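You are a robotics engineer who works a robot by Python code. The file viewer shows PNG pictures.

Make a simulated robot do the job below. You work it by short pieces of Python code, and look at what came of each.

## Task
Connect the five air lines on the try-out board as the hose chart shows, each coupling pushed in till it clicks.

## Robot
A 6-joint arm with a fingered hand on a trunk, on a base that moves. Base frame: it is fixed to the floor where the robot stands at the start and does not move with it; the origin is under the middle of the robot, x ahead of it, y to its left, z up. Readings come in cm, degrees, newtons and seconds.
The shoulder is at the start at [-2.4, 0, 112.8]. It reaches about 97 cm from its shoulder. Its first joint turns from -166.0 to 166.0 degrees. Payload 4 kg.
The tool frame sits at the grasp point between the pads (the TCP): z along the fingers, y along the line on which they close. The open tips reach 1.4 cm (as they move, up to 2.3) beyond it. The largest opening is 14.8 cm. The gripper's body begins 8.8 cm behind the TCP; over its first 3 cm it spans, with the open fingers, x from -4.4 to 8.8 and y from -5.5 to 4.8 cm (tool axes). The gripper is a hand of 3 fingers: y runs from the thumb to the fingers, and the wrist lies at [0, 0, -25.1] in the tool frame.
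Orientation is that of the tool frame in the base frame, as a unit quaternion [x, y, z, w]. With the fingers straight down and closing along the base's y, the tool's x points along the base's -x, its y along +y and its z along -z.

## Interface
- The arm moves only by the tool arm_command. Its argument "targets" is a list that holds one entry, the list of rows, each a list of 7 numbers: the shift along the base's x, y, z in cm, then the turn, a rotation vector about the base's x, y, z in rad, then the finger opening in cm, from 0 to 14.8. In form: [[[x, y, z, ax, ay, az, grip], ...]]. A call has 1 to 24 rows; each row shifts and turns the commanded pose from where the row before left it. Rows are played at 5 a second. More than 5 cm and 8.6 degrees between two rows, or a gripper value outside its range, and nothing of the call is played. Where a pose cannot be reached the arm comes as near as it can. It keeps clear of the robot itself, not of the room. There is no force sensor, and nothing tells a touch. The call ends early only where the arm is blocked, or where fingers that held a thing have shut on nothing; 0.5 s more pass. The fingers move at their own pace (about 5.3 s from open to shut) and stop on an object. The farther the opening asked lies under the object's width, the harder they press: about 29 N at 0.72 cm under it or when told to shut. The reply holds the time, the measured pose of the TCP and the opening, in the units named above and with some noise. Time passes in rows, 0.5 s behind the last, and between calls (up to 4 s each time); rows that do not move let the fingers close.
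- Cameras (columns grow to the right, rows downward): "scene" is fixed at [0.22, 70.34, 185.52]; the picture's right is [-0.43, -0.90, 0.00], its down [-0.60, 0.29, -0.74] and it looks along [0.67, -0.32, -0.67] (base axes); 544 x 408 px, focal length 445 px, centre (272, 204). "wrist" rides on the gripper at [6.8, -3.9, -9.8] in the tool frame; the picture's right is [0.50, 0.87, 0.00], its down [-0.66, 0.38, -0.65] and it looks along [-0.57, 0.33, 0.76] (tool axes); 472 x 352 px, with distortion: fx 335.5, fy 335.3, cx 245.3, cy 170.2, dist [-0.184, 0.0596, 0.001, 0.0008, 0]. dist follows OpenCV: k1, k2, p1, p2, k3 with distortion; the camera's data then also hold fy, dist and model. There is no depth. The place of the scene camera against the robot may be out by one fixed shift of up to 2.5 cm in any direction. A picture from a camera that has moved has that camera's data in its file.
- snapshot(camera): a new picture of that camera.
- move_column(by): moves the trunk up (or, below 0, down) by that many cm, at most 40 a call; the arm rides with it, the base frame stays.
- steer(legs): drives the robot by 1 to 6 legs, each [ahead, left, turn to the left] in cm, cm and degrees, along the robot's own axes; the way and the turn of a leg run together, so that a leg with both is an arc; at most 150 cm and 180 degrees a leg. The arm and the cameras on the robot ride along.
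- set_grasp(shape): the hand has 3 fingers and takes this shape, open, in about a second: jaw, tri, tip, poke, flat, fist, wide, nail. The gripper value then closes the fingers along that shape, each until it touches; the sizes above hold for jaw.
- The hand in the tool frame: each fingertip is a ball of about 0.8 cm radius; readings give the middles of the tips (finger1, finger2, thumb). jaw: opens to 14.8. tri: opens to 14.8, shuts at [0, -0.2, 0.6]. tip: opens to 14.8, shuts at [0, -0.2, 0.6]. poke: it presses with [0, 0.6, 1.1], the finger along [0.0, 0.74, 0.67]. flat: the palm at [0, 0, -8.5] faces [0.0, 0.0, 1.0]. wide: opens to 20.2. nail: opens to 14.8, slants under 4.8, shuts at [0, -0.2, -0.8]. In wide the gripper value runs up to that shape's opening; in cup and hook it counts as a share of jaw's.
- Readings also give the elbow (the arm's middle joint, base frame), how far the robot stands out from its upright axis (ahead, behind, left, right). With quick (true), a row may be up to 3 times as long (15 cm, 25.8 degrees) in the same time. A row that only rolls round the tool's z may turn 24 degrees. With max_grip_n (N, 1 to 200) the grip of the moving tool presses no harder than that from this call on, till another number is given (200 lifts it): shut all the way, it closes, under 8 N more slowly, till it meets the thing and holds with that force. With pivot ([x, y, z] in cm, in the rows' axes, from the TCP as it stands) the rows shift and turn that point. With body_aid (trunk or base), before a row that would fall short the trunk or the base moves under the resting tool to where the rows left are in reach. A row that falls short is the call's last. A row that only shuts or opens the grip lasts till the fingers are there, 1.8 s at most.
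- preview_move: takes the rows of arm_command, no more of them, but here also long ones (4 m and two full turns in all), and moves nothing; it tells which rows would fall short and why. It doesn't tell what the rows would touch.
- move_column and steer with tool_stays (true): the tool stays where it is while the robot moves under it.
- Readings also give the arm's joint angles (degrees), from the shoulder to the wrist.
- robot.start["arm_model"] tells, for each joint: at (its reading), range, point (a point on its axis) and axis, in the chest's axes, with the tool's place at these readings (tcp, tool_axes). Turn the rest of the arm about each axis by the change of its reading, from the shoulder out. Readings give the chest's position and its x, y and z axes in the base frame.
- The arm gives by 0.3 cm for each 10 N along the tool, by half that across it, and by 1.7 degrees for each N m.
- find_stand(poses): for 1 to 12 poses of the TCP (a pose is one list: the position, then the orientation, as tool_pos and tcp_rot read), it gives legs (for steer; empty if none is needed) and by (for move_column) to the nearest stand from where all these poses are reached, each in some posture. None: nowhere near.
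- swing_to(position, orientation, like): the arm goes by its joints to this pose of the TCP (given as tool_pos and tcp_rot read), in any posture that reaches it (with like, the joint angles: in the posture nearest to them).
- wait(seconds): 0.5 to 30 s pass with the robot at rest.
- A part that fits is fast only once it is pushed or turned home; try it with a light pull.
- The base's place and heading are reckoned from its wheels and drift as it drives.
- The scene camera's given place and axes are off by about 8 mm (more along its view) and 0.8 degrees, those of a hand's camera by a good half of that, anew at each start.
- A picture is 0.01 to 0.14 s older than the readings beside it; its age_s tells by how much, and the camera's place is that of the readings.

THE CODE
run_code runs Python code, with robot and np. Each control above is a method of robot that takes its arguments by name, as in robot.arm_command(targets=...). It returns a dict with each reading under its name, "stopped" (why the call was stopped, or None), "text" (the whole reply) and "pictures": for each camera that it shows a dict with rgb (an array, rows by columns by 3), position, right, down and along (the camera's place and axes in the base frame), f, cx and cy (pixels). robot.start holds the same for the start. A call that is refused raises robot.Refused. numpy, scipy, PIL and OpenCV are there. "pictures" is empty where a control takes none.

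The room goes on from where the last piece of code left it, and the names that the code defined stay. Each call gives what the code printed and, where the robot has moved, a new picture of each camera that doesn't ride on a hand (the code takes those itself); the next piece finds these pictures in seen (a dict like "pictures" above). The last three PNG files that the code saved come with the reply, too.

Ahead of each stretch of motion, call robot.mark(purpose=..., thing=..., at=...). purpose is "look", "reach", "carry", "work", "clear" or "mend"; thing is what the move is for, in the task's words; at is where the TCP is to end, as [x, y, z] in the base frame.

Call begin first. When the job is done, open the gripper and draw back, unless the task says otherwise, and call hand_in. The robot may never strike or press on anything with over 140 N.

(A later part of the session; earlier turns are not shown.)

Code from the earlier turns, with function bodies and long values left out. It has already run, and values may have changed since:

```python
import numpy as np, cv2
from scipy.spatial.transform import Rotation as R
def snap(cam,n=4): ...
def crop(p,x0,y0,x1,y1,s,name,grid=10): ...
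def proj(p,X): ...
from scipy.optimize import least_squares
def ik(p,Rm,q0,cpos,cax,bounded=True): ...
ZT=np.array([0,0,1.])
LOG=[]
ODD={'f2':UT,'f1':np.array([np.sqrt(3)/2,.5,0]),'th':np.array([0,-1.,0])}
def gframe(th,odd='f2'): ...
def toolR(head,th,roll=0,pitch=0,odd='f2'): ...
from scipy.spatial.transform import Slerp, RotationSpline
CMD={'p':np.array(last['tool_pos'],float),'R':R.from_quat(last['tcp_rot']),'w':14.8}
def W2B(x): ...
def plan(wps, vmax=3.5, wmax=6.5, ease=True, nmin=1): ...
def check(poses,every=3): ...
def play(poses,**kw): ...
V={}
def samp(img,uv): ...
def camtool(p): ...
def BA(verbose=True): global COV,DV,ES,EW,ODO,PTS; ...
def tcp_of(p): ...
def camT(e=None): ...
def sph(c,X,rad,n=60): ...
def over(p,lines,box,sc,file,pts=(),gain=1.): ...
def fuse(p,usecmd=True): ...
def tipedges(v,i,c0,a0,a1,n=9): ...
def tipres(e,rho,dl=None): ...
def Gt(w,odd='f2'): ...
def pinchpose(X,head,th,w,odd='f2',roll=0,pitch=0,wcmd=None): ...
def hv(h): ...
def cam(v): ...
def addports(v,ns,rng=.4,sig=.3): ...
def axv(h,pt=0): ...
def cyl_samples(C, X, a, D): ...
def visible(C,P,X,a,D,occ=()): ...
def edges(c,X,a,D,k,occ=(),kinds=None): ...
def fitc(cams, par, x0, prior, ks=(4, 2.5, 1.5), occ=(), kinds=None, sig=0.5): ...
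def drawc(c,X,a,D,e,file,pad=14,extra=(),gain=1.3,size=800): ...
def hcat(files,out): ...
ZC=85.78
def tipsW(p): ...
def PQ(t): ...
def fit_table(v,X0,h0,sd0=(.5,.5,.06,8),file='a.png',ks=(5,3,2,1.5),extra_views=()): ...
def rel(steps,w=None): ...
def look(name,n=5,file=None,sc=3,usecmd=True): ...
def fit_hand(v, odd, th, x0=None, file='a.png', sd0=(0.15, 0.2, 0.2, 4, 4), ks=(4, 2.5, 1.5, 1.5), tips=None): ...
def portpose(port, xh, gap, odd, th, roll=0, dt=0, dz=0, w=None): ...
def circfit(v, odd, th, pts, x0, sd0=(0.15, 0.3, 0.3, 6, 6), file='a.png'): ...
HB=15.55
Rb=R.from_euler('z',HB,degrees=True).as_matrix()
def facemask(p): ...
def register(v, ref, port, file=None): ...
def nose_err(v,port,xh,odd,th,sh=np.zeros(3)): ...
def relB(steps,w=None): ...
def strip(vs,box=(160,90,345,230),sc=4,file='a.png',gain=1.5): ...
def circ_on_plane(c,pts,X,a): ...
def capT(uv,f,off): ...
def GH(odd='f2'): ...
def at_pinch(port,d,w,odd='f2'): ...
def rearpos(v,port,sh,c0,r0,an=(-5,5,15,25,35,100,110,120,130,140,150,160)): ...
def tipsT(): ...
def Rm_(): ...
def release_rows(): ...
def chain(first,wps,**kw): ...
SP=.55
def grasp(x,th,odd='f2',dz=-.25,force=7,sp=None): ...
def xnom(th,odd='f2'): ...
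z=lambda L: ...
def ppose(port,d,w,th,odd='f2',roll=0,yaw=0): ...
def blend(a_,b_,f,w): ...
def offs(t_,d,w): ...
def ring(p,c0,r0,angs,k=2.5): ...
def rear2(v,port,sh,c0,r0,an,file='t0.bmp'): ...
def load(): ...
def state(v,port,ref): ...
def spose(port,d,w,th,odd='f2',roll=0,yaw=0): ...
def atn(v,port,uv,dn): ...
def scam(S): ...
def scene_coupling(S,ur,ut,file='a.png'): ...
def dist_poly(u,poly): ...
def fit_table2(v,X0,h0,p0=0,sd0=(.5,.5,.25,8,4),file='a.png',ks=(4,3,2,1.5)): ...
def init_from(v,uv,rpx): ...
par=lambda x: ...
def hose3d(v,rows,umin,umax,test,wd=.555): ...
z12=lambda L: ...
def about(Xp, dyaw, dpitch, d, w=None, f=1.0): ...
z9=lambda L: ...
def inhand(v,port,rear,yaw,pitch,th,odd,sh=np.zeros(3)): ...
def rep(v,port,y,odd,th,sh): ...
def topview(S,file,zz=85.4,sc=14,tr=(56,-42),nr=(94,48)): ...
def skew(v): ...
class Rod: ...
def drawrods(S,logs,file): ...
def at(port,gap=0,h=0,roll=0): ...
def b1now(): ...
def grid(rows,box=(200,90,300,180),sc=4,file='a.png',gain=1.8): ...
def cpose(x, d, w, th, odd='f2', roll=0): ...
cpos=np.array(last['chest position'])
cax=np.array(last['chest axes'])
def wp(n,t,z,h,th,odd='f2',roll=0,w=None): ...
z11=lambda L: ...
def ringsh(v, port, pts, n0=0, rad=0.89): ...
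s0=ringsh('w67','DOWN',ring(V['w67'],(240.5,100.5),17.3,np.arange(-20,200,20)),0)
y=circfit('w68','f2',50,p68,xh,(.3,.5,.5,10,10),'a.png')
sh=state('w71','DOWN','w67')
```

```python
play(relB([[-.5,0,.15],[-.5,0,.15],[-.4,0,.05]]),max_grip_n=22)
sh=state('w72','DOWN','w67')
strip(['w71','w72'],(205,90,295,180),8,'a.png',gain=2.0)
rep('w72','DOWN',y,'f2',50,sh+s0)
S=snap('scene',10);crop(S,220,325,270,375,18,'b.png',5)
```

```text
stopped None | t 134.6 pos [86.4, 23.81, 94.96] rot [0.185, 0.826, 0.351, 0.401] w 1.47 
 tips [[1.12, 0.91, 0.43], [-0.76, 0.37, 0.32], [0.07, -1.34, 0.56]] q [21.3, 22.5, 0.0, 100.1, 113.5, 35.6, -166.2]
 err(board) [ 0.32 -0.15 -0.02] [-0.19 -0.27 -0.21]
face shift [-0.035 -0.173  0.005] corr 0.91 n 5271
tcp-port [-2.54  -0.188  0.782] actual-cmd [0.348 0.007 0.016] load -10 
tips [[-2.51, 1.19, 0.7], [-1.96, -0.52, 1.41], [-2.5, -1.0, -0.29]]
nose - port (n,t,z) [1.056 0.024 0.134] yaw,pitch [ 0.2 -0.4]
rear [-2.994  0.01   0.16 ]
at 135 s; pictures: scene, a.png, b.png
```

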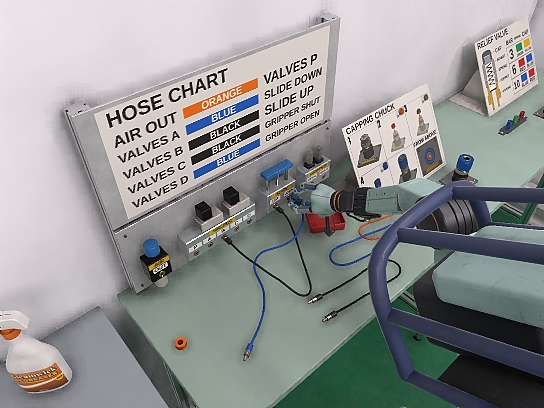

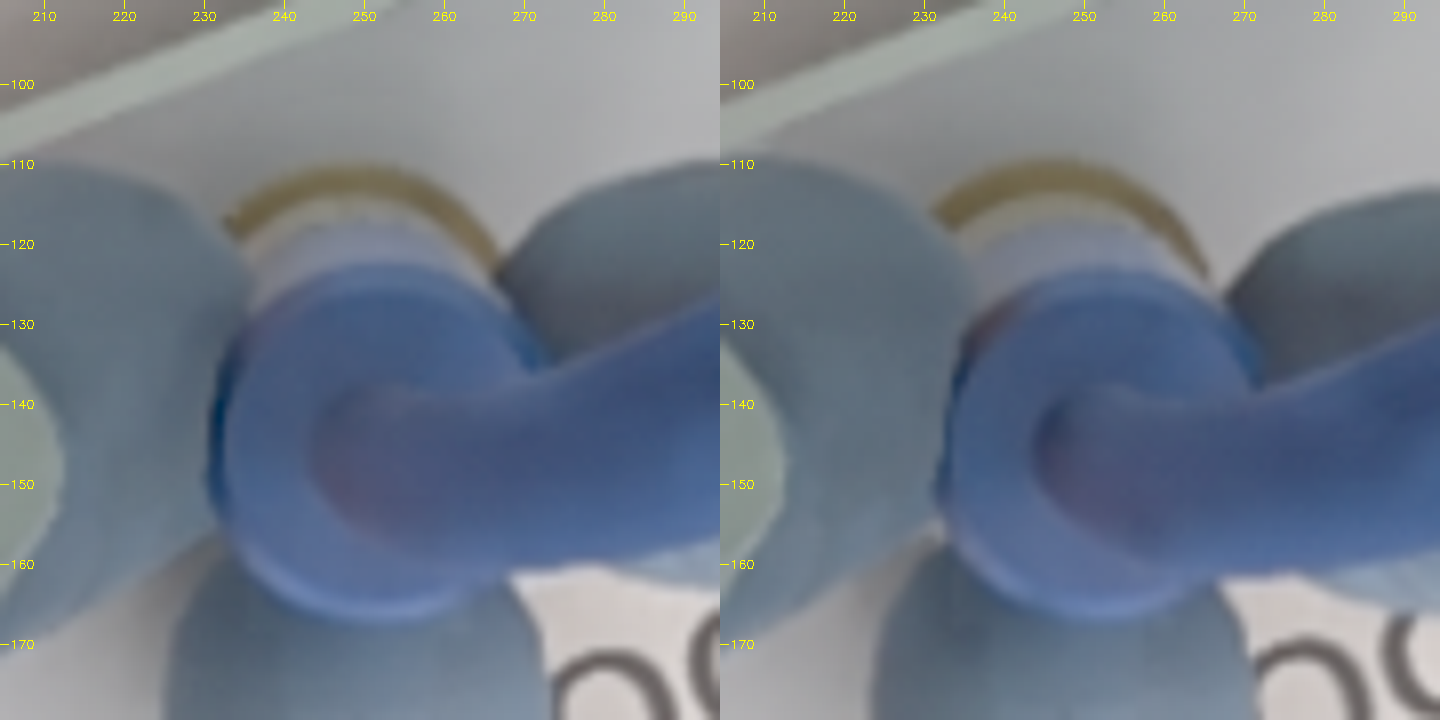

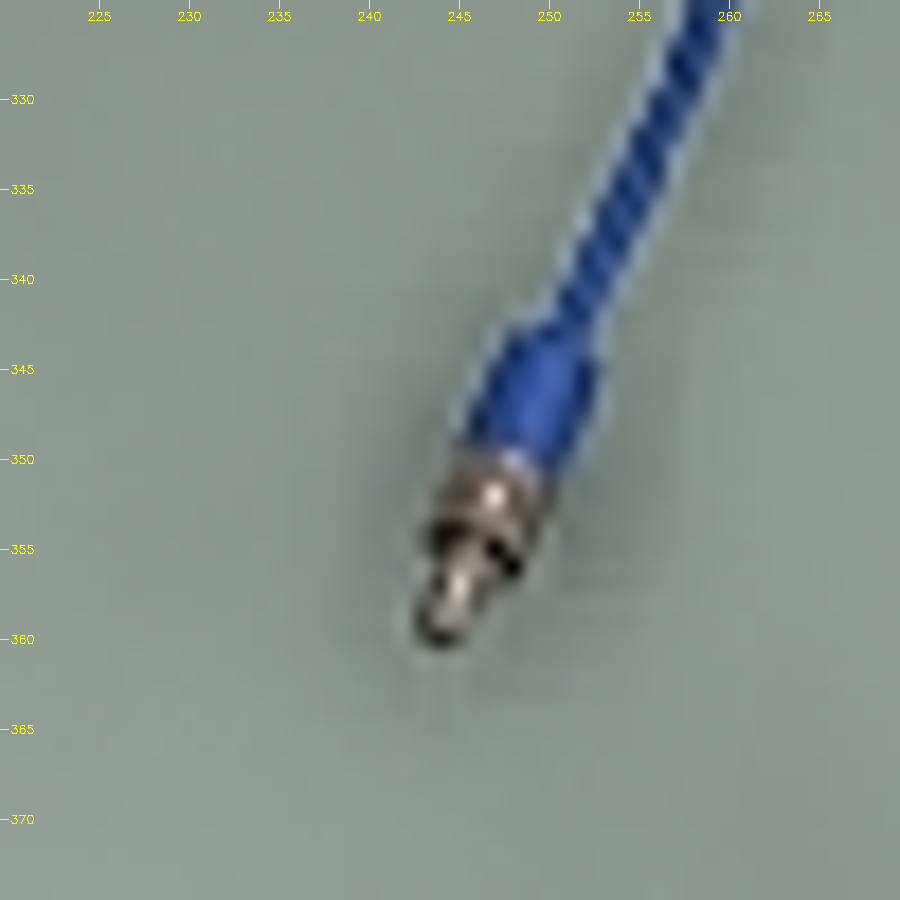

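```python
xb=scene_coupling(S,(250.3,344.2),(243.9,359.2))
TH=50;OD='f1';hc=xb[3];G=xb[:3]+hv(hc)*SP
def letgo(dn=.33):
    return [relB([d_],w_)[0] for d_,w_ in[([dn,0,-.05],1.7),([dn,0,-.05],2.3),([dn-.15,0,-.05],2.8),([dn-.6,0,.1],3.3),([dn-1.7,0,1.],3.6)]]
pre=pinchpose(G-hv(hc)*.8+[0,0,3],hc,TH,3.6,OD)
first=letgo()
mid=(Rb@[76,20,99.],Slerp([0,1],R.concatenate([CMD['R'],R.from_matrix(pre[1])]))(.6).as_matrix(),3.6)
path=chain(first,[(Rb@[85.5,1,99.5],toolR(HB,50,20,0,'f2'),3.6),mid,pre],vmax=4.2,wmax=8)
check(path,2)
for th in(50,56,62):
    for roll in(-15,0,15):
        P,Rm,_=portpose('A',xnom(th,'f1'),-.5,'f1',th,roll);qq,e=ik(P,Rm,np.array([-10,18,96,-70,15,110.]),cpos,cax);print(th,roll,qq.round(0),round(e,2),'cam',W2B(P+Rm@[6.8,-3.9,-9.8]).round(1))
```

```text
[65.736 36.599 85.78 ] 135.2 4.12
1 tcp [89.6 -0.1 94.9] cam [77.3  0.3 92.8] wr [ 67.6  -5.3 105.9] q [  21.   23.  100.  112.   36. -165.] e 0.0 dq 0
3 tcp [89.  -0.1 95.1] cam [76.7  0.3 92.9] wr [ 67.   -5.3 106. ] q [  22.   22.  101.  113.   36. -166.] e 0.0 dq 1
5 tcp [87.1  0.1 97.6] cam [74.6  0.3 96.2] wr [ 66.   -5.2 110. ] q [  22.   17.  101.  100.   34. -153.] e 0.0 dq 12
6 tcp [85.4  1.1 99.5] cam [72.9  0.9 99.8] wr [ 66.3  -4.6 114.7] q [  22.   14.   98.   75.   33. -129.] e 0.0 dq 24
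7 tcp [83.7  3.1 99.5] cam [ 71.3   2.2 101.2] wr [ 66.8  -4.4 116.5] q [  22.   13.   96.   63.   40. -115.] e 0.0 dq 13
9 tcp [80.2 10.5 99.3] cam [ 68.8   7.9 103.7] wr [ 68.6  -0.6 118.7] q [ 17.  12.  93.  49.  52. -97.] e 0.0 dq 8
11 tcp [76.6 18.8 99.1] cam [ 66.8  14.4 105.5] wr [ 71.    4.7 119.1] q [ 10.  14.  89.  43.  64. -84.] e 0.0 dq 6
13 tcp [72.8 25.6 97.6] cam [ 65.   19.8 105.6] wr [ 72.9   9.9 117.2] q [  3.  16.  88.  42.  72. -76.] e 0.0 dq 3
15 tcp [68.8 32.  93.8] cam [ 63.4  25.1 102.8] wr [ 74.4  15.5 111.8] q [ -3.  22.  88.  43.  77. -73.] e 0.0 dq 3
17 tcp [65.7 36.7 90.2] cam [62.2 29.  99.5] wr [ 75.2  20.  106.3] q [ -8.  28.  88.  45.  80. -71.] e 0.0 dq 2
50 -15 [-24.  23.  90. -76.  31. 134.] 0.0 cam [ 84.3  38.  102.4]
50 0 [-19.  20.  93. -71.  18. 139.] 0.0 cam [ 84.3  35.6 104.5]
50 15 [-14.  19.  96. -60.   3. 138.] 0.0 cam [ 84.3  32.7 105.9]
56 -15 [-24.  22.  95. -95.  30. 153.] 0.0 cam [ 83.3  37.9 101.9]
56 0 [ -20.   20.   98. -104.   19.  172.] 0.0 cam [ 83.3  35.6 104. ]
56 15 [-15.  19.  97. -94.   6. 172.] 1.5 cam [ 83.3  32.8 105.4]
62 -15 [ -24.   22.  100. -114.   33.  171.] 0.0 cam [ 82.3  37.7 101.2]
62 0 [ -21.   20.   98. -104.   22.  172.] 1.84 cam [ 82.3  35.6 103.3]
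62 15 [-16.  19. 104.  26. -20.  53.] 0.0 cam [ 82.3  33.  104.7]
at 135 s; pictures: none, as the robot has not moved
```

```python
robot.mark(purpose='clear',thing='blue coupling at SLIDE DOWN',at=[float(v) for v in path[5][0]])
play(path[:6])
look('w73')
robot.mark(purpose='reach',thing='other coupling of the blue hose',at=[float(v) for v in pinchpose(G,hc,TH,1.9,OD)[0]])
play(path[6:])
look('w74',file='a.png');over(V['w73'],[],(0,0,472,352),2,'b.png',gain=1.3)
```

```text
stopped None | t 136.8 pos [83.88, 23.27, 97.65] rot [0.185, 0.845, 0.336, 0.373] w 3.59 
 tips [[2.26, 1.34, 0.63], [-2.26, 1.22, 0.64], [-0.02, -2.61, 0.66]] q [22.4, 17.1, 0.0, 101.5, 99.9, 33.8, -153.1]
 err(board) [-0.05 -0.19  0.07] [-0.09 -0.01 -0.03]
stopped None | t 139.5 pos [53.29, 53.02, 90.23] rot [0.114, 0.9, 0.256, -0.334] w 3.63 
 tips [[2.26, 1.34, 0.63], [-2.26, 1.22, 0.64], [-0.02, -2.61, 0.66]] q [-8.1, 27.7, 0.0, 88.1, 44.6, 79.7, -71.1]
 err(board) [-0.12  0.08  0.07] [-0.1  -0.28  0.27]
at 140 s; pictures: scene, a.png, b.png
```

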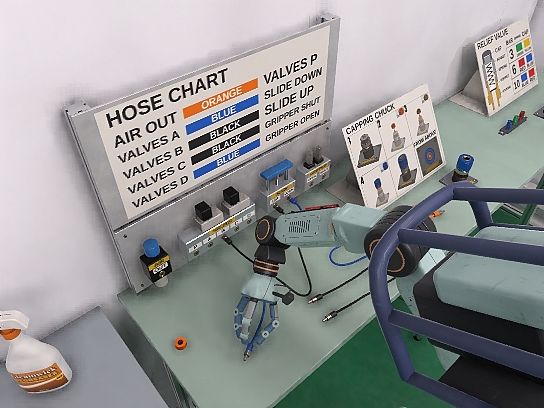

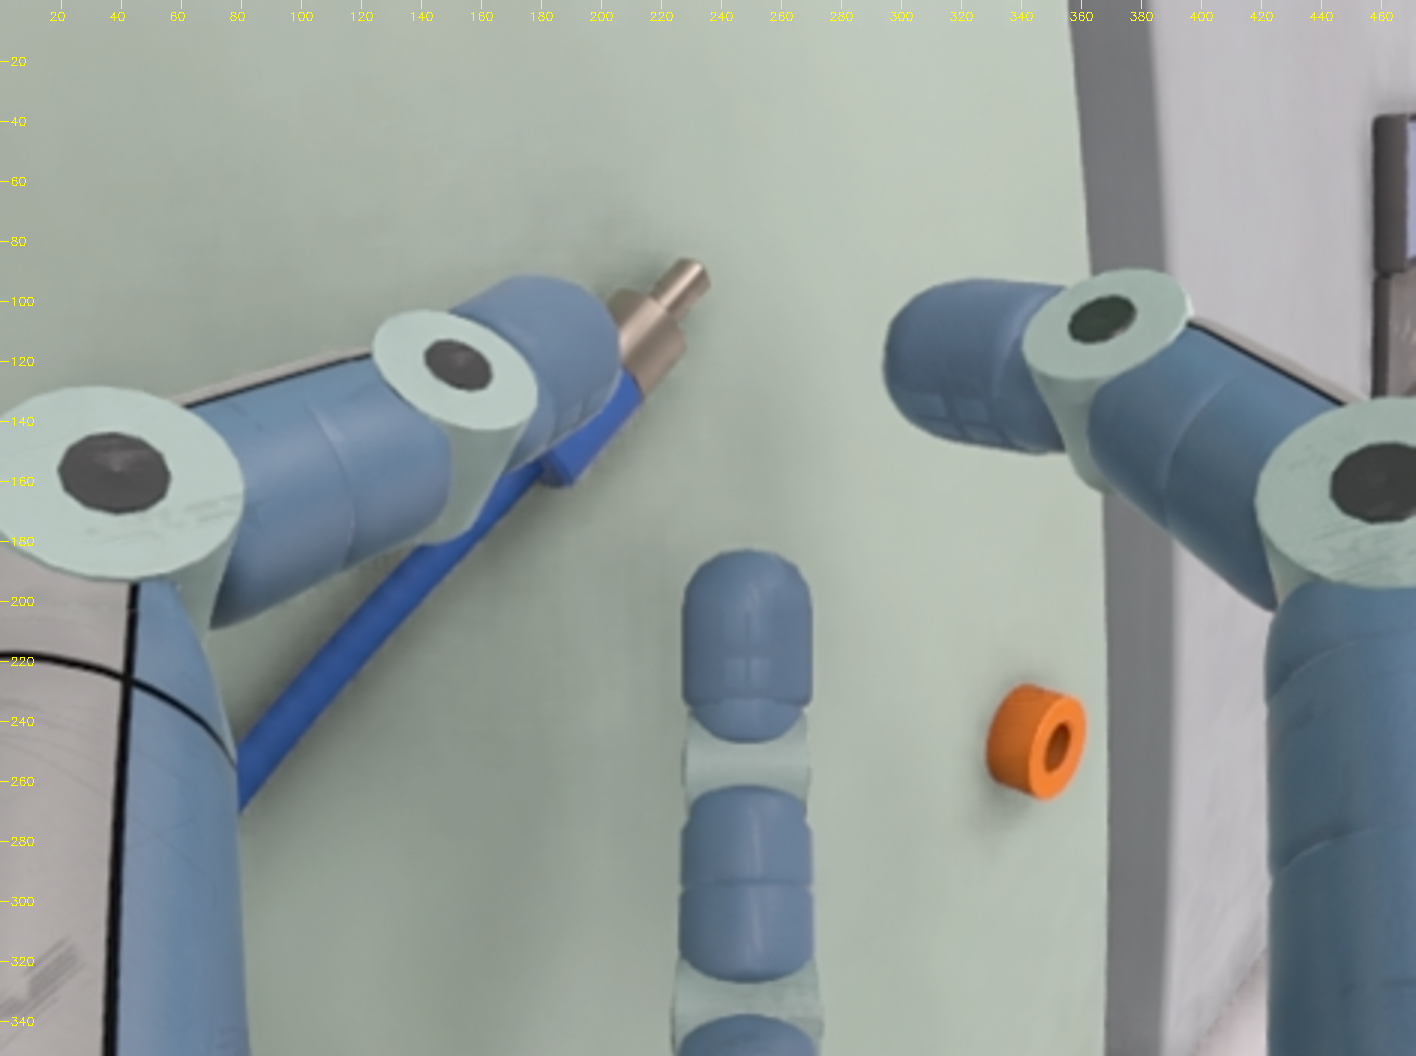

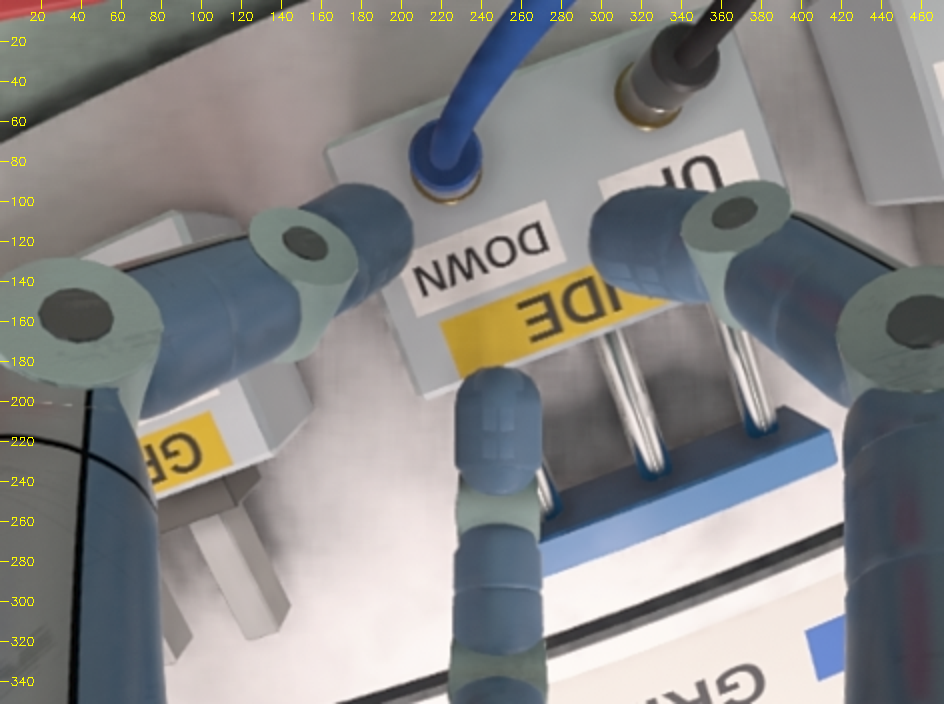

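```python
x=fit_table2('w74',xb[:3],xb[3],0,sd0=(.5,.5,.1,6,2),file='a.png',ks=(6,4,3,2,1.5))
over(V['w74'],[],(165,75,255,175),10,'b.png',gain=1.2)
```

```text
coupling [65.625 36.455 85.79 ] heading,pitch [134.8  -0.5] sd [0.014 0.041 0.058 0.451 0.702] rms 0.59 n 43
at 140 s; pictures: a.png, b.png
```

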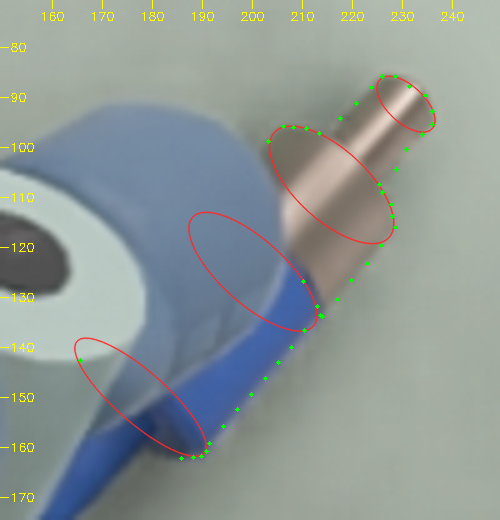

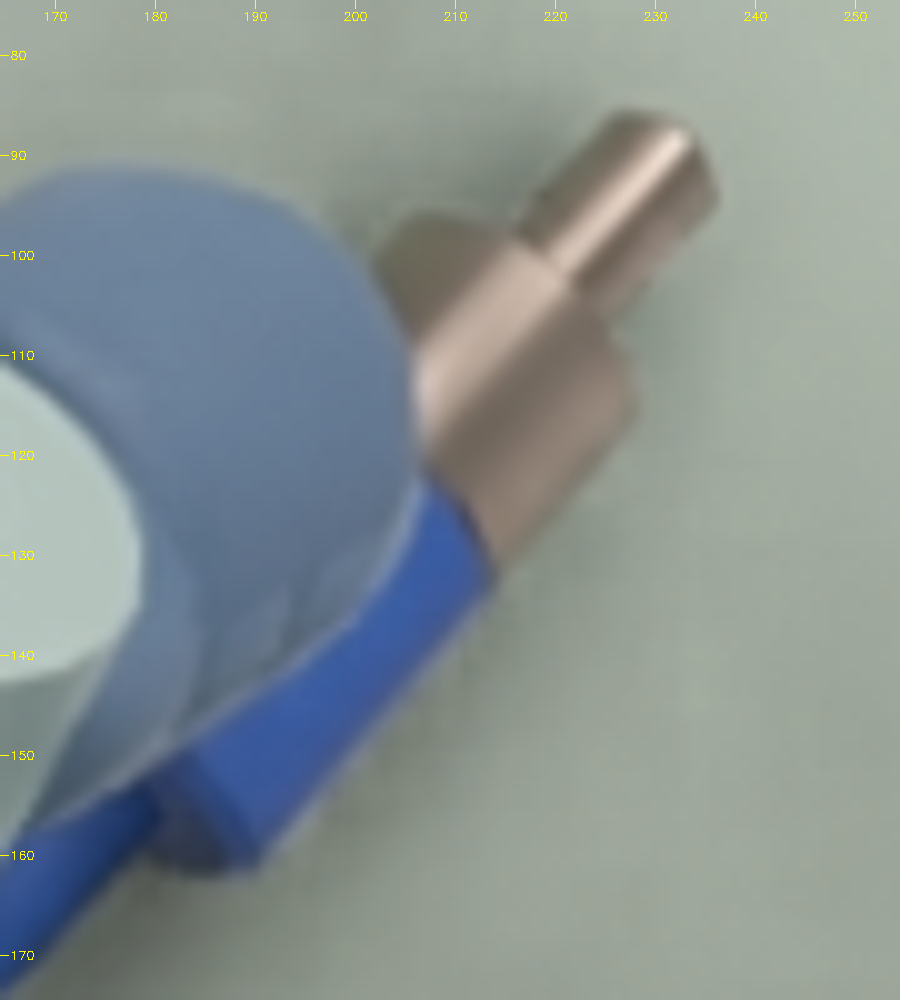

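```python
for v in['w6','w10','w11','w23','w44','w45','w56','w57','w66']:
    p=V[v];zt=p['Q'].apply([0,0,1]);tp=p['P']+p['Q'].apply(np.array(p['read']['fingertips']))
    print(v,'z',round(p['P'][2],2),'cmd',round(p['cmd']['p'][2],2),'read',p['read']['tool_pos'][2],'theta',round(np.degrees(np.arccos(-zt[2])),1),'tips z',tp[:,2].round(2),'load',round((p['read']['chest axes'][0][2]+.2044)*1e4),'roterr',np.degrees((p['cmd']['R'].inv()*p['Q']).as_rotvec()@gframe(50,'f2')).round(2))
print(pinchpose([0,0,ZC-.25],0,50,1.9)[0],cpose(np.r_[0,0,ZC,0,0],[.55,0,0],1,50)[0])
```

```text
w6 z 87.32 cmd 87.25 read 87.41 theta 46.9 tips z [86.14 88.59 86.04] load 0 roterr [ 0.11  0.09 -0.1 ]
w10 z 86.89 cmd 86.86 read 86.86 theta 50.1 tips z [86.18 87.7  86.  ] load 0 roterr [-0.09 -0.08  0.15]
w11 z 86.88 cmd 86.84 read 86.87 theta 50.1 tips z [85.93 87.53 85.98] load 0 roterr [-0.1  -0.07  0.16]
w23 z 86.82 cmd 86.59 read 86.77 theta 50.1 tips z [86.13 87.47 86.11] load 3 roterr [-0.01 -0.07  0.22]
w44 z 87.46 cmd 87.46 read 87.5 theta 42.0 tips z [86.28 88.5  86.24] load 0 roterr [-0.31 -0.01 -0.05]
w45 z 86.88 cmd 86.77 read 86.92 theta 43.0 tips z [86.22 87.35 85.94] load 1 roterr [-0.25 -0.01 -0.25]
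w56 z 87.5 cmd 87.5 read 87.51 theta 45.0 tips z [86.37 88.77 86.42] load 2 roterr [ 0.09 -0.04  0.18]
w57 z 87.13 cmd 87.05 read 87.07 theta 41.1 tips z [86.54 87.68 86.21] load 4 roterr [-0.04 -0.05 -0.09]
w66 z 87.12 cmd 87.07 read 87.12 theta 38.3 tips z [86.37 87.53 86.27] load 1 roterr [-0.27 -0.07 -0.19]
[ 0.103  0.    86.586] [ 0.649  0.    86.676]
at 140 s; pictures: none, as the robot has not moved
```

```python
for r in LOG:
    if 15.5<r['clock']<16.5 or 26<r['clock']<27 or 54.5<r['clock']<55.5:
        tp=np.array(r['fingertips']);print(r['clock'],r['width'],np.linalg.norm(tp[:,:2],axis=1).round(2),tp[:,2].round(2))
grid([['w9','w10','w11'],['w16','w31','w6']],(170,85,330,215),4)
print(robot.preview_move(targets=[[[0,0,0,0,0,0,2.4]]])['text'])
```

```text
16.0 2.38 [1.49 1.29 1.61] [0.3  0.27 0.45]
26.4 2.28 [1.75 0.83 1.73] [0.47 0.01 0.49]
55.0 3.18 [1.85 1.51 1.86] [0.29 0.15 0.38]
every row is in reach
fingertips at the last pose, as now bent (base frame): [[51.8, 54.4, 91.9], [55.2, 54.2, 88.8], [52.0, 51.0, 88.8]]
at 140 s; pictures: scene, a.png
```

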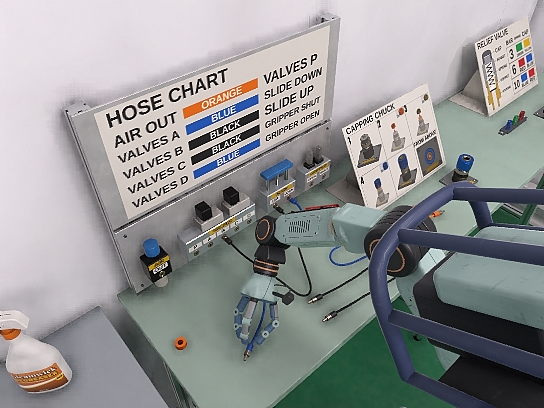

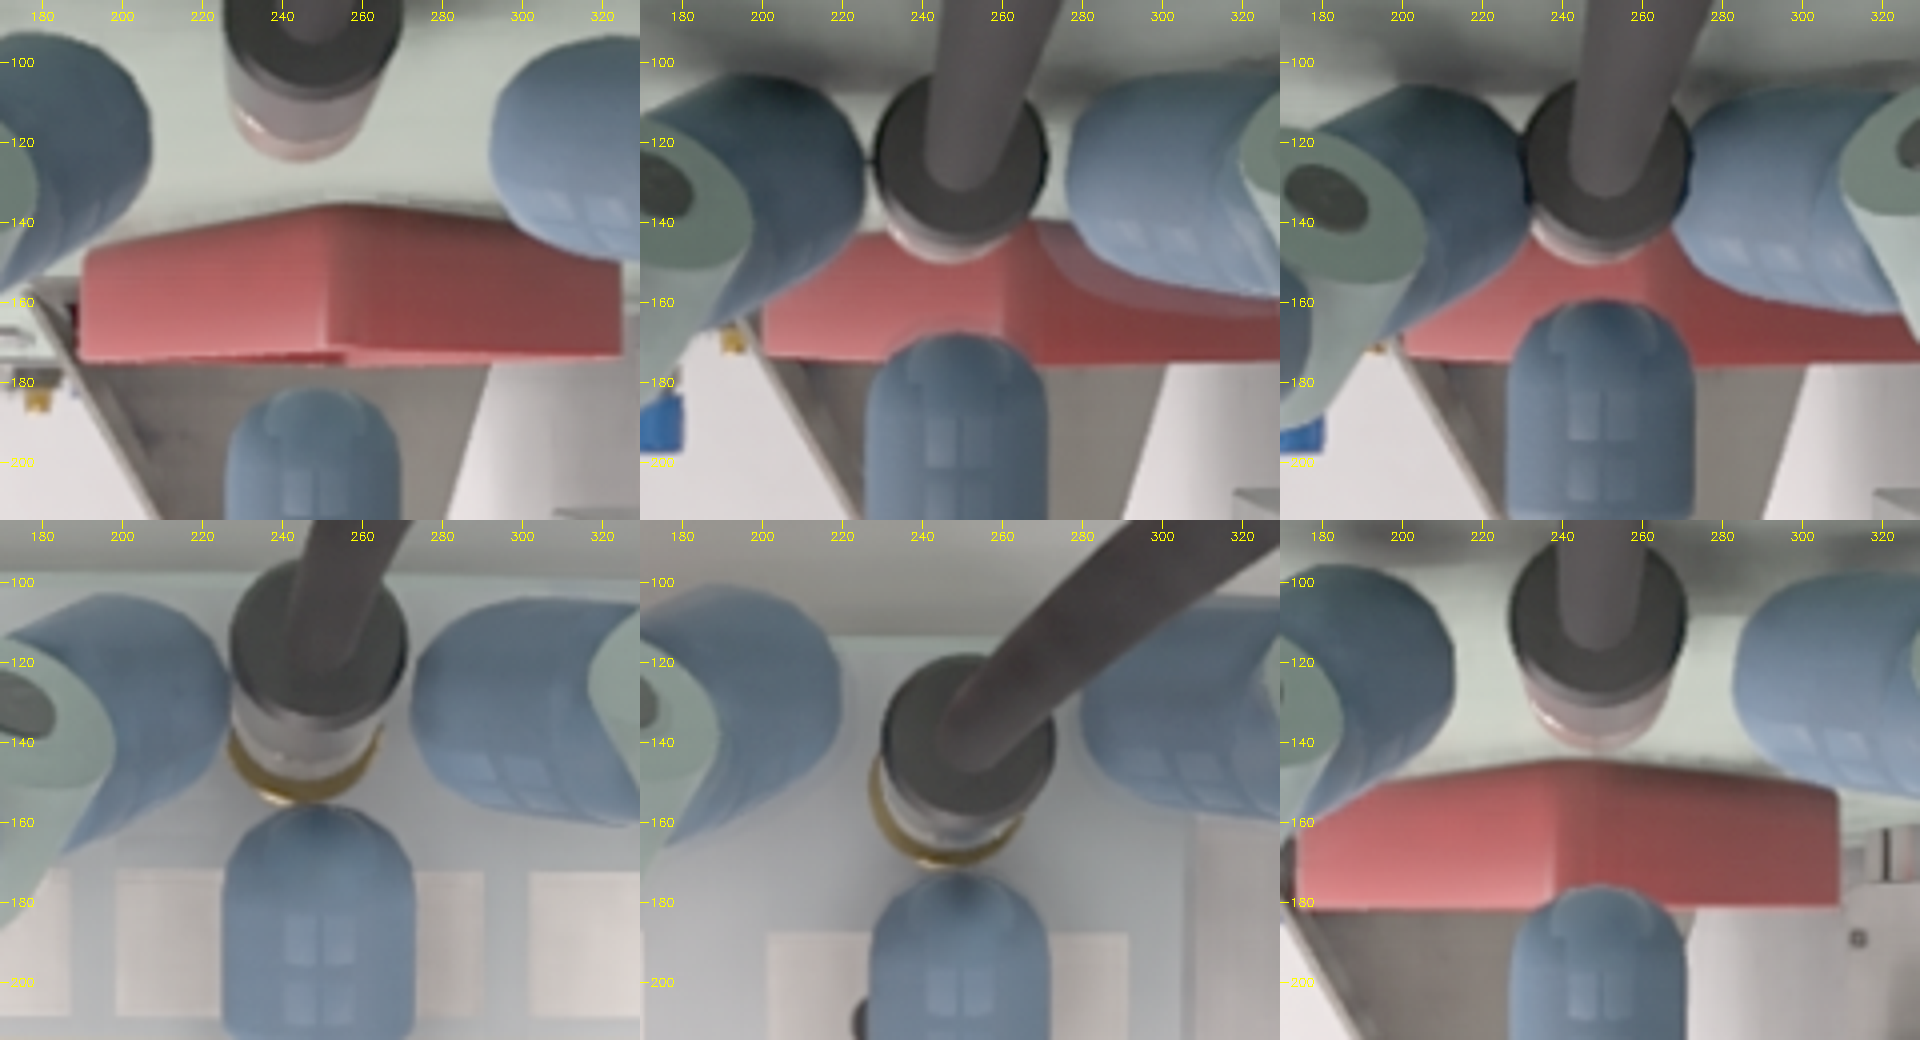

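```python
def opose(x,s,h,th,w,odd,wcmd=None,lat=0):
    # the top finger's tip over station s of the lying coupling, h over the bench
    Rm=toolR(x[3],th,0,0,odd);X=x[:3]+hv(x[3])*s+hv(x[3]+90)*lat;X[2]=85.03+h
    return (X-Rm@((w/2+.8)*ODD[odd]+.6*ZT),Rm,w if wcmd is None else wcmd)
path=plan([opose(x,2.5,3.3,28,3.,OD,wcmd=2.7),opose(x,2.7,2.15,23,2.7,OD)],vmax=1.3,wmax=7);check(path,2);play(path,max_grip_n=10)
look('w75',file='b.png',usecmd=False);print(load())
x2=fit_table2('w75',x[:3],x[3],0,sd0=(.3,.3,.1,4,3),file='a.png',ks=(4,3,2,1.5))
def tipsC(v,x):
    p=V[v];A=R.from_euler('ZY',[x[3],-x[4]],degrees=True).as_matrix();T=p['P']+p['Q'].apply(tipsT());print('tips in coupling',((T-x[:3])@A).round(2).tolist(),'z',(T[:,2]-85.03).round(2))
tipsC('w75',x2)
```

```text
1 tcp [65.6 36.6 89.3] cam [61.3 30.5 99.4] wr [ 73.6  22.6 108.6] q [-11.  25.  90.  37.  73. -66.] e 0.0 dq 5
3 tcp [65.5 36.7 87.5] cam [60.  32.6 98. ] wr [ 70.9  26.9 110. ] q [-17.  22.  93.  25.  63. -56.] e 0.0 dq 6
4 tcp [65.4 36.9 86.9] cam [59.6 33.4 97.5] wr [ 70.2  28.3 110. ] q [-18.  21.  94.  22.  60. -53.] e 0.0 dq 3
stopped None | t 141.0 pos [52.91, 52.96, 87.07] rot [0.128, 0.971, 0.122, -0.16] w 2.73 
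 tips [[1.63, 0.97, 0.52], [-1.84, 1.04, 0.63], [0.04, -2.07, 0.55]] q [-18.3, 21.1, 0.0, 93.9, 22.0, 60.5, -53.4]
 err(board) [-0.22 -0.04  0.18] [0.15 0.17 0.23]
1
coupling [65.601 36.509 85.782] heading,pitch [139.    2.9] sd [0.017 0.024 0.044 0.598 0.94 ] rms 0.72 n 31
tips in coupling [[2.58, 0.11, 1.55], [-0.42, -1.54, 0.39], [-0.04, 2.12, 0.38]] z [2.43 1.12 1.13]
at 141 s; pictures: scene, b.png, a.png
```

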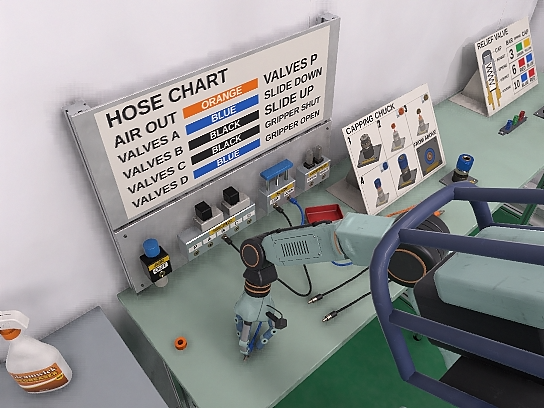

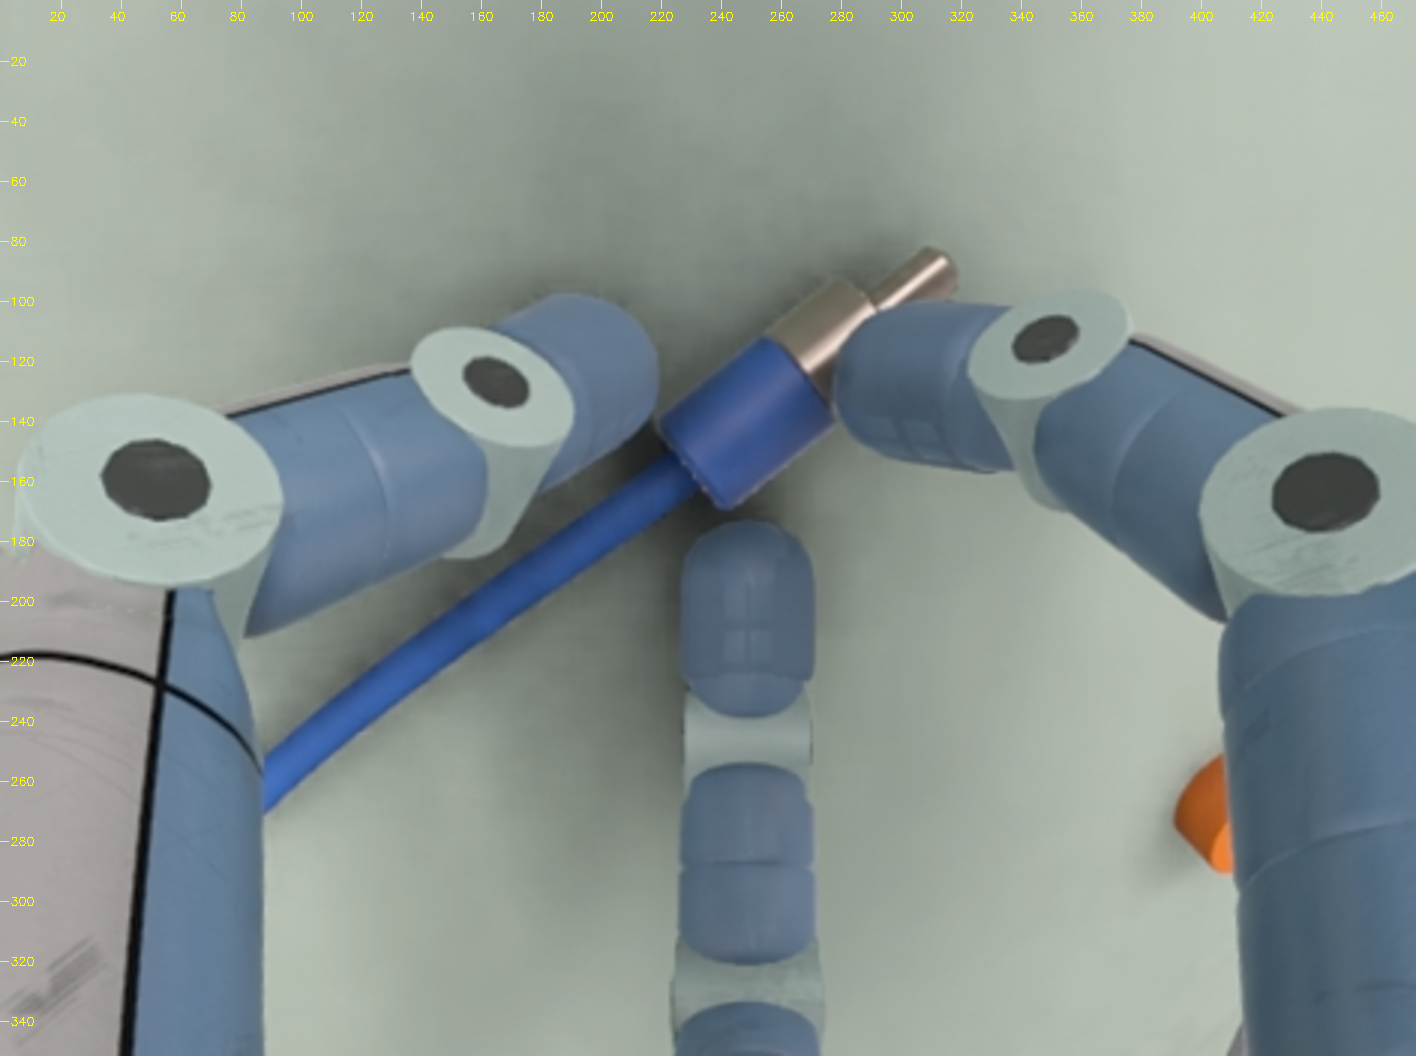

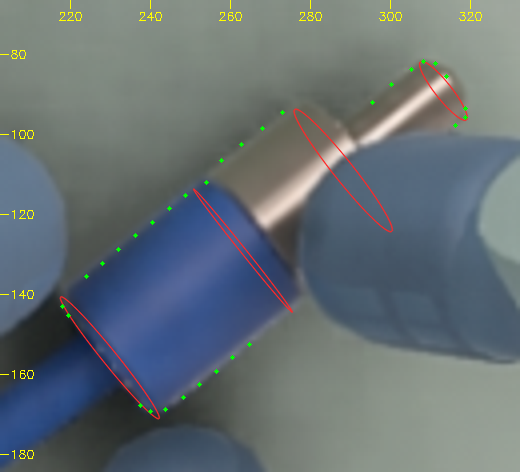

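```python
over(V['w75'],[],(210,72,328,178),11,'b.png',gain=1.3)
x2=fit_table2('w75',x[:3],x[3],0,sd0=(.3,.3,.03,4,.2),file='a.png',ks=(4,3,2,1.5));tipsC('w75',x2)
```

```text
coupling [65.611 36.481 85.792] heading,pitch [137.3   0. ] sd [0.013 0.014 0.024 0.262 0.195] rms 0.55 n 29
tips in coupling [[2.52, 0.17, 1.67], [-0.37, -1.56, 0.36], [-0.09, 2.11, 0.36]] z [2.43 1.12 1.13]
at 141 s; pictures: scene, b.png, a.png
```

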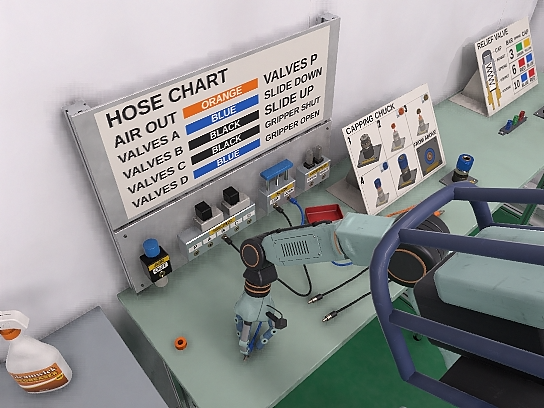

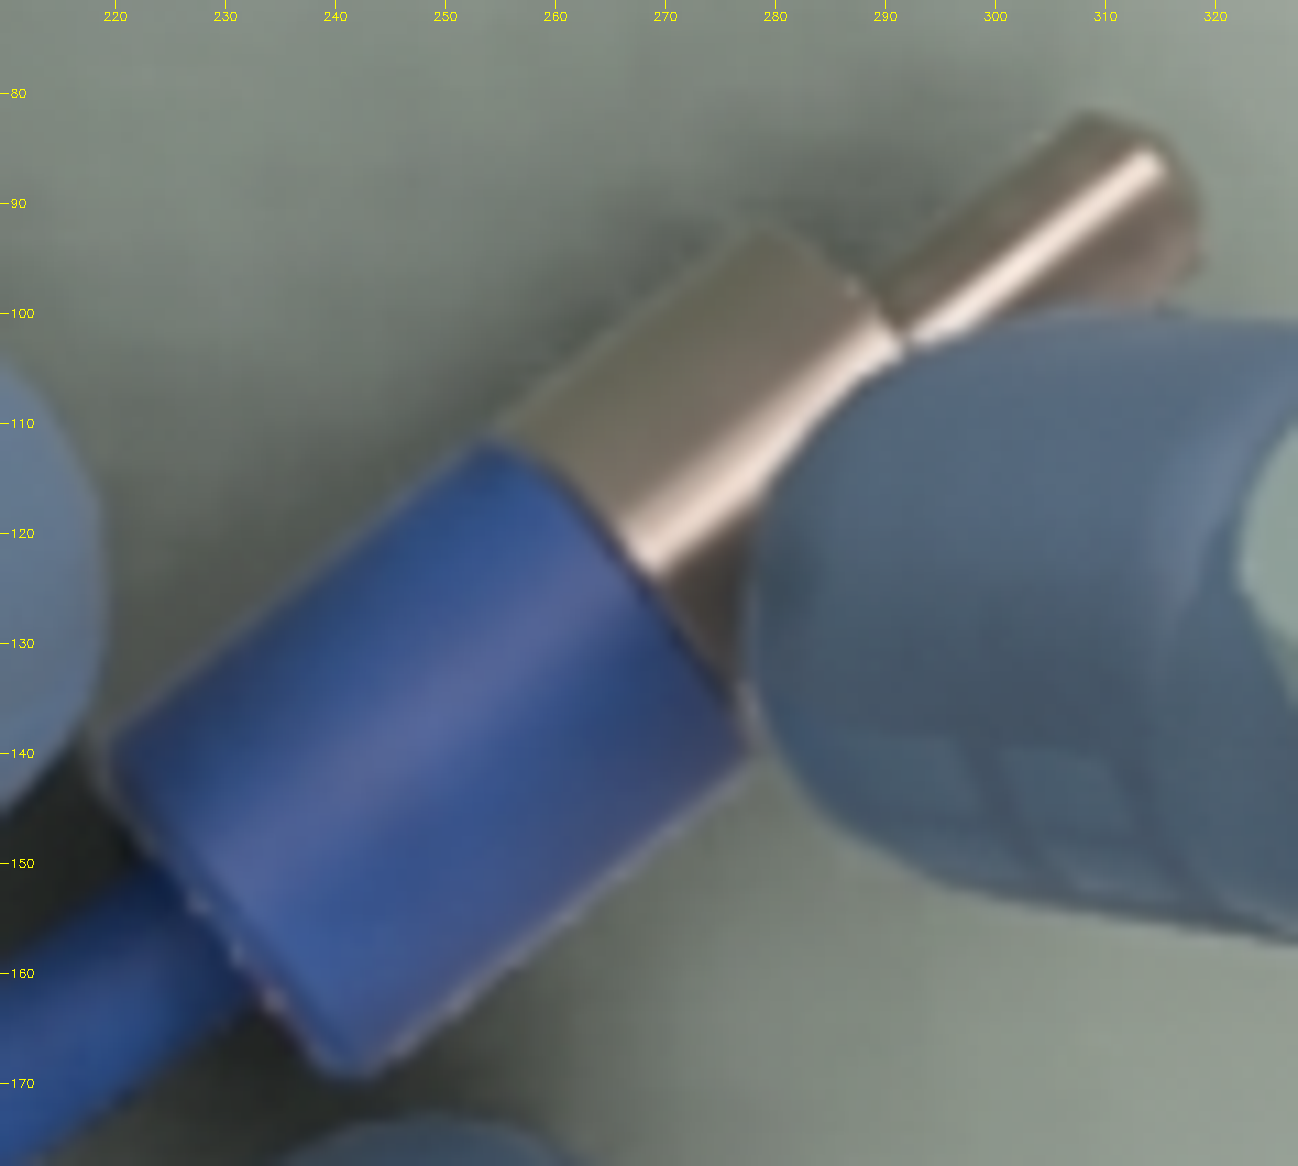

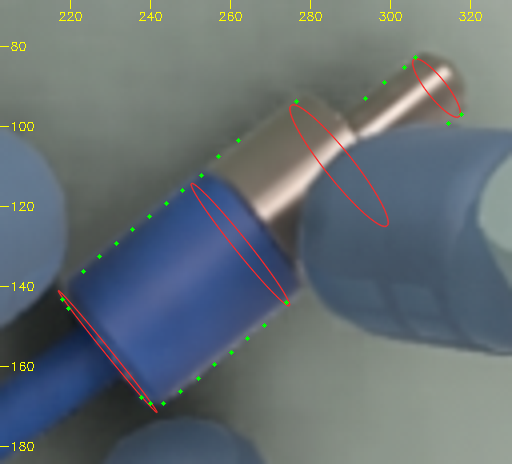

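```python
PR=dict(r=.75,ch=.1,L1=1.8,L2=3.0,rm=.745,rn=.36,L3=4.2,cn=.09,c2=.03)
def prof(D): return np.array([0,D['ch'],D['L1'],D['L1']+1e-3,D['L2']-D['c2'],D['L2'],D['L2']+1e-3,D['L3']-D['cn'],D['L3']]),np.array([D['r']-D['ch'],D['r'],D['r'],D['rm'],D['rm'],D['rm']-D['c2'],D['rn'],D['rn'],D['rn']-D['cn']])
def samples2(C,X,a,D):
    v=C-X;sc=v@a;e1=v-sc*a;dist=np.linalg.norm(e1);e1/=dist;e2=np.cross(a,e1);P=[];T=[];K=[]
    pt=lambda s_,r_,an:X+s_*a+r_*(np.cos(an)*e1+np.sin(an)*e2)
    for s0,s1,r_,n,k in[(D['ch'],D['L1'],D['r'],12,'s'),(D['L1'],D['L2'],D['rm'],8,'m'),(D['L2'],D['L3']-D['cn'],D['rn'],8,'n')]:
        an=np.arccos(min(r_/dist,1))
        for sg in(1,-1):
            for f_ in (np.arange(n)+.5)/n:P.append(pt(s0+f_*(s1-s0),r_,sg*an));T.append(a);K.append(k)
    for s_,r_,n,k in[(0,D['r']-D['ch'],32,'r'),(D['ch'],D['r'],32,'R'),(D['L1'],D['r'],36,'B'),(D['L2']-D['c2'],D['rm'],36,'F'),(D['L3']-D['cn'],D['rn'],20,'T'),(D['L3'],D['rn']-D['cn'],14,'t')]:
        for an in (np.arange(n)+.5)/n*2*np.pi:P.append(pt(s_,r_,an));T.append(-np.sin(an)*e1+np.cos(an)*e2);K.append(k)
    return np.array(P),np.array(T),np.array(K)
def edges2(c,X,a,D,k,mask=None,smax=9):
    C=c['position'];P,T,K=samples2(C,X,a,D);ts=np.r_[-np.arange(.03,5,.03),np.arange(.03,7,.03)];d=C-P;d/=np.linalg.norm(d,axis=1)[:,None]
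    Q=P[:,None]+ts[None,:,None]*d[:,None];s_=(Q-X)@a;rad=np.linalg.norm(Q-X-s_[...,None]*a,axis=2);fr=ts>0
    ins=(rad<np.interp(s_,*prof(D),left=-1,right=-1)-.004);hose=((s_<0)&(s_>-5)&(rad<.4)).any(1)
    back=(ins&~fr&((s_<D['L2'])|(K!='F')[:,None])).any(1)
    m=~(ins&fr).any(1)&~hose&(~back|(K=='B'))&((P-X)@a<smax)
    u=proj(c,P);t=proj(c,P+.01*T)-u;nn=np.stack([-t[:,1],t[:,0]],1);nn/=np.linalg.norm(nn,axis=1)[:,None]
    if mask is not None:m&=~mask[np.clip(u[:,1].round().astype(int),0,351),np.clip(u[:,0].round().astype(int),0,471)]
    ss=np.arange(-k,k+.01,.1);img=c['rgb'].astype(float);uv=(u[:,None]+ss[None,:,None]*nn[:,None]).reshape(-1,2);nr=np.repeat(nn,len(ss),0)
    g=np.linalg.norm(samp(img,uv+.9*nr)-samp(img,uv-.9*nr),axis=1).reshape(len(u),-1);j=np.argmax(g*np.exp(-.5*(ss/k)**2),1)
    for i in range(len(u)):
        while 0<j[i]<len(ss)-1 and max(g[i,j[i]-1],g[i,j[i]+1])>g[i,j[i]]: j[i]+=1 if g[i,j[i]+1]>g[i,j[i]-1] else -1
    m&=(j>0)&(j<len(ss)-1)&(g[np.arange(len(u)),j]>9)
    return m,u+ss[j][:,None]*nn,nn
def fmask(tp,r=.9):
    c=camT();m=np.zeros((352,472),np.uint8)
    for t in tp:
        u=t*[1,1,0];u/=np.linalg.norm(u)
        for l in np.arange(0,4.5,.25):
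            X=t+l*(.8*u-.6*ZT);uv=proj(c,X)[0];cv2.circle(m,(int(round(uv[0])),int(round(uv[1]))),int(335*r/np.linalg.norm(X-c['position'])),1,-1)
    return m>0
def fit2(cams,par,x0,prior,ks=(4,2.5,1.5,1.5),masks=None,smax=9,sig=.5):
    x=np.array(x0,float);masks=masks or [None]*len(cams)
    for k in ks:
        ee=[edges2(c,*par(x,i),k,masks[i],smax) for i,c in enumerate(cams)]
        def f(x):
            r=[]
            for i,(c,(m,E,nn)) in enumerate(zip(cams,ee)):
                P=samples2(c['position'],*par(x,i))[0];e=((proj(c,P)-E)*nn).sum(1)[m]/sig;r.append(np.sign(e)*np.sqrt(np.log1p(e**2)))
            return np.concatenate(r+[prior(x)])
        o=least_squares(lambda y:f(y-10),x+10,method='lm');x=o.x-10
    return x,np.sqrt(np.diag(np.linalg.pinv(o.jac.T@o.jac))),ee,float(np.sqrt(np.mean(o.fun**2)))
def draw2(c,X,a,D,e,file,extra=(),gain=1.3,size=800,pad=14): drawc(c,X+D['ch']*a,a,dict(r=D['r'],L1=D['L1']-D['ch'],L2=D['L2']-D['ch']-D['c2'],L3=D['L3']-D['ch']-D['cn'],rn=D['rn'],rm=D['rm']),e,file,pad,extra,gain,size)
cams=[cam('w74'),cam('w75')];ms=[fmask(np.array(V[v]['read']['fingertips'])) for v in('w74','w75')]
keys=['r','L1','L2','rm','rn','L3']
def par(y,i):
    D=dict(PR);D.update(zip(keys,y[8:]));q=y[4*i:4*i+4];return q[:3],axv(q[3],0),D
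y0=np.r_[x[:3]-.12*hv(x[3]),x[3],x2[:4],[PR[k] for k in keys]]
y,sd,ee,rms=fit2(cams,par,y0,lambda y:(y-y0)/([.3,.3,.06,4]*2+[.1]*6),masks=ms)
print(W2B(y[:3]),y[3],W2B(y[4:7]),y[7],dict(zip(keys,y[8:].round(3))),sd,rms)
for i in(0,1):draw2(cams[i],*par(y,i),ee[i],f't{i}.bmp')
hcat(['t0.bmp','t1.bmp'],'a.png')
```

```text
[65.728 36.36  85.794] 135.7401831846671 [65.572 36.437 85.793] 136.5095359802564 {'r': np.float64(0.703), 'L1': np.float64(1.859), 'L2': np.float64(2.974), 'rm': np.float64(0.739), 'rn': np.float64(0.34), 'L3': np.float64(4.248)} [0.011 0.037 0.05  0.239 0.021 0.021 0.046 0.191 0.005 0.013 0.022 0.008 0.006 0.019] 0.5851610526776813
at 141 s; pictures: a.png
```

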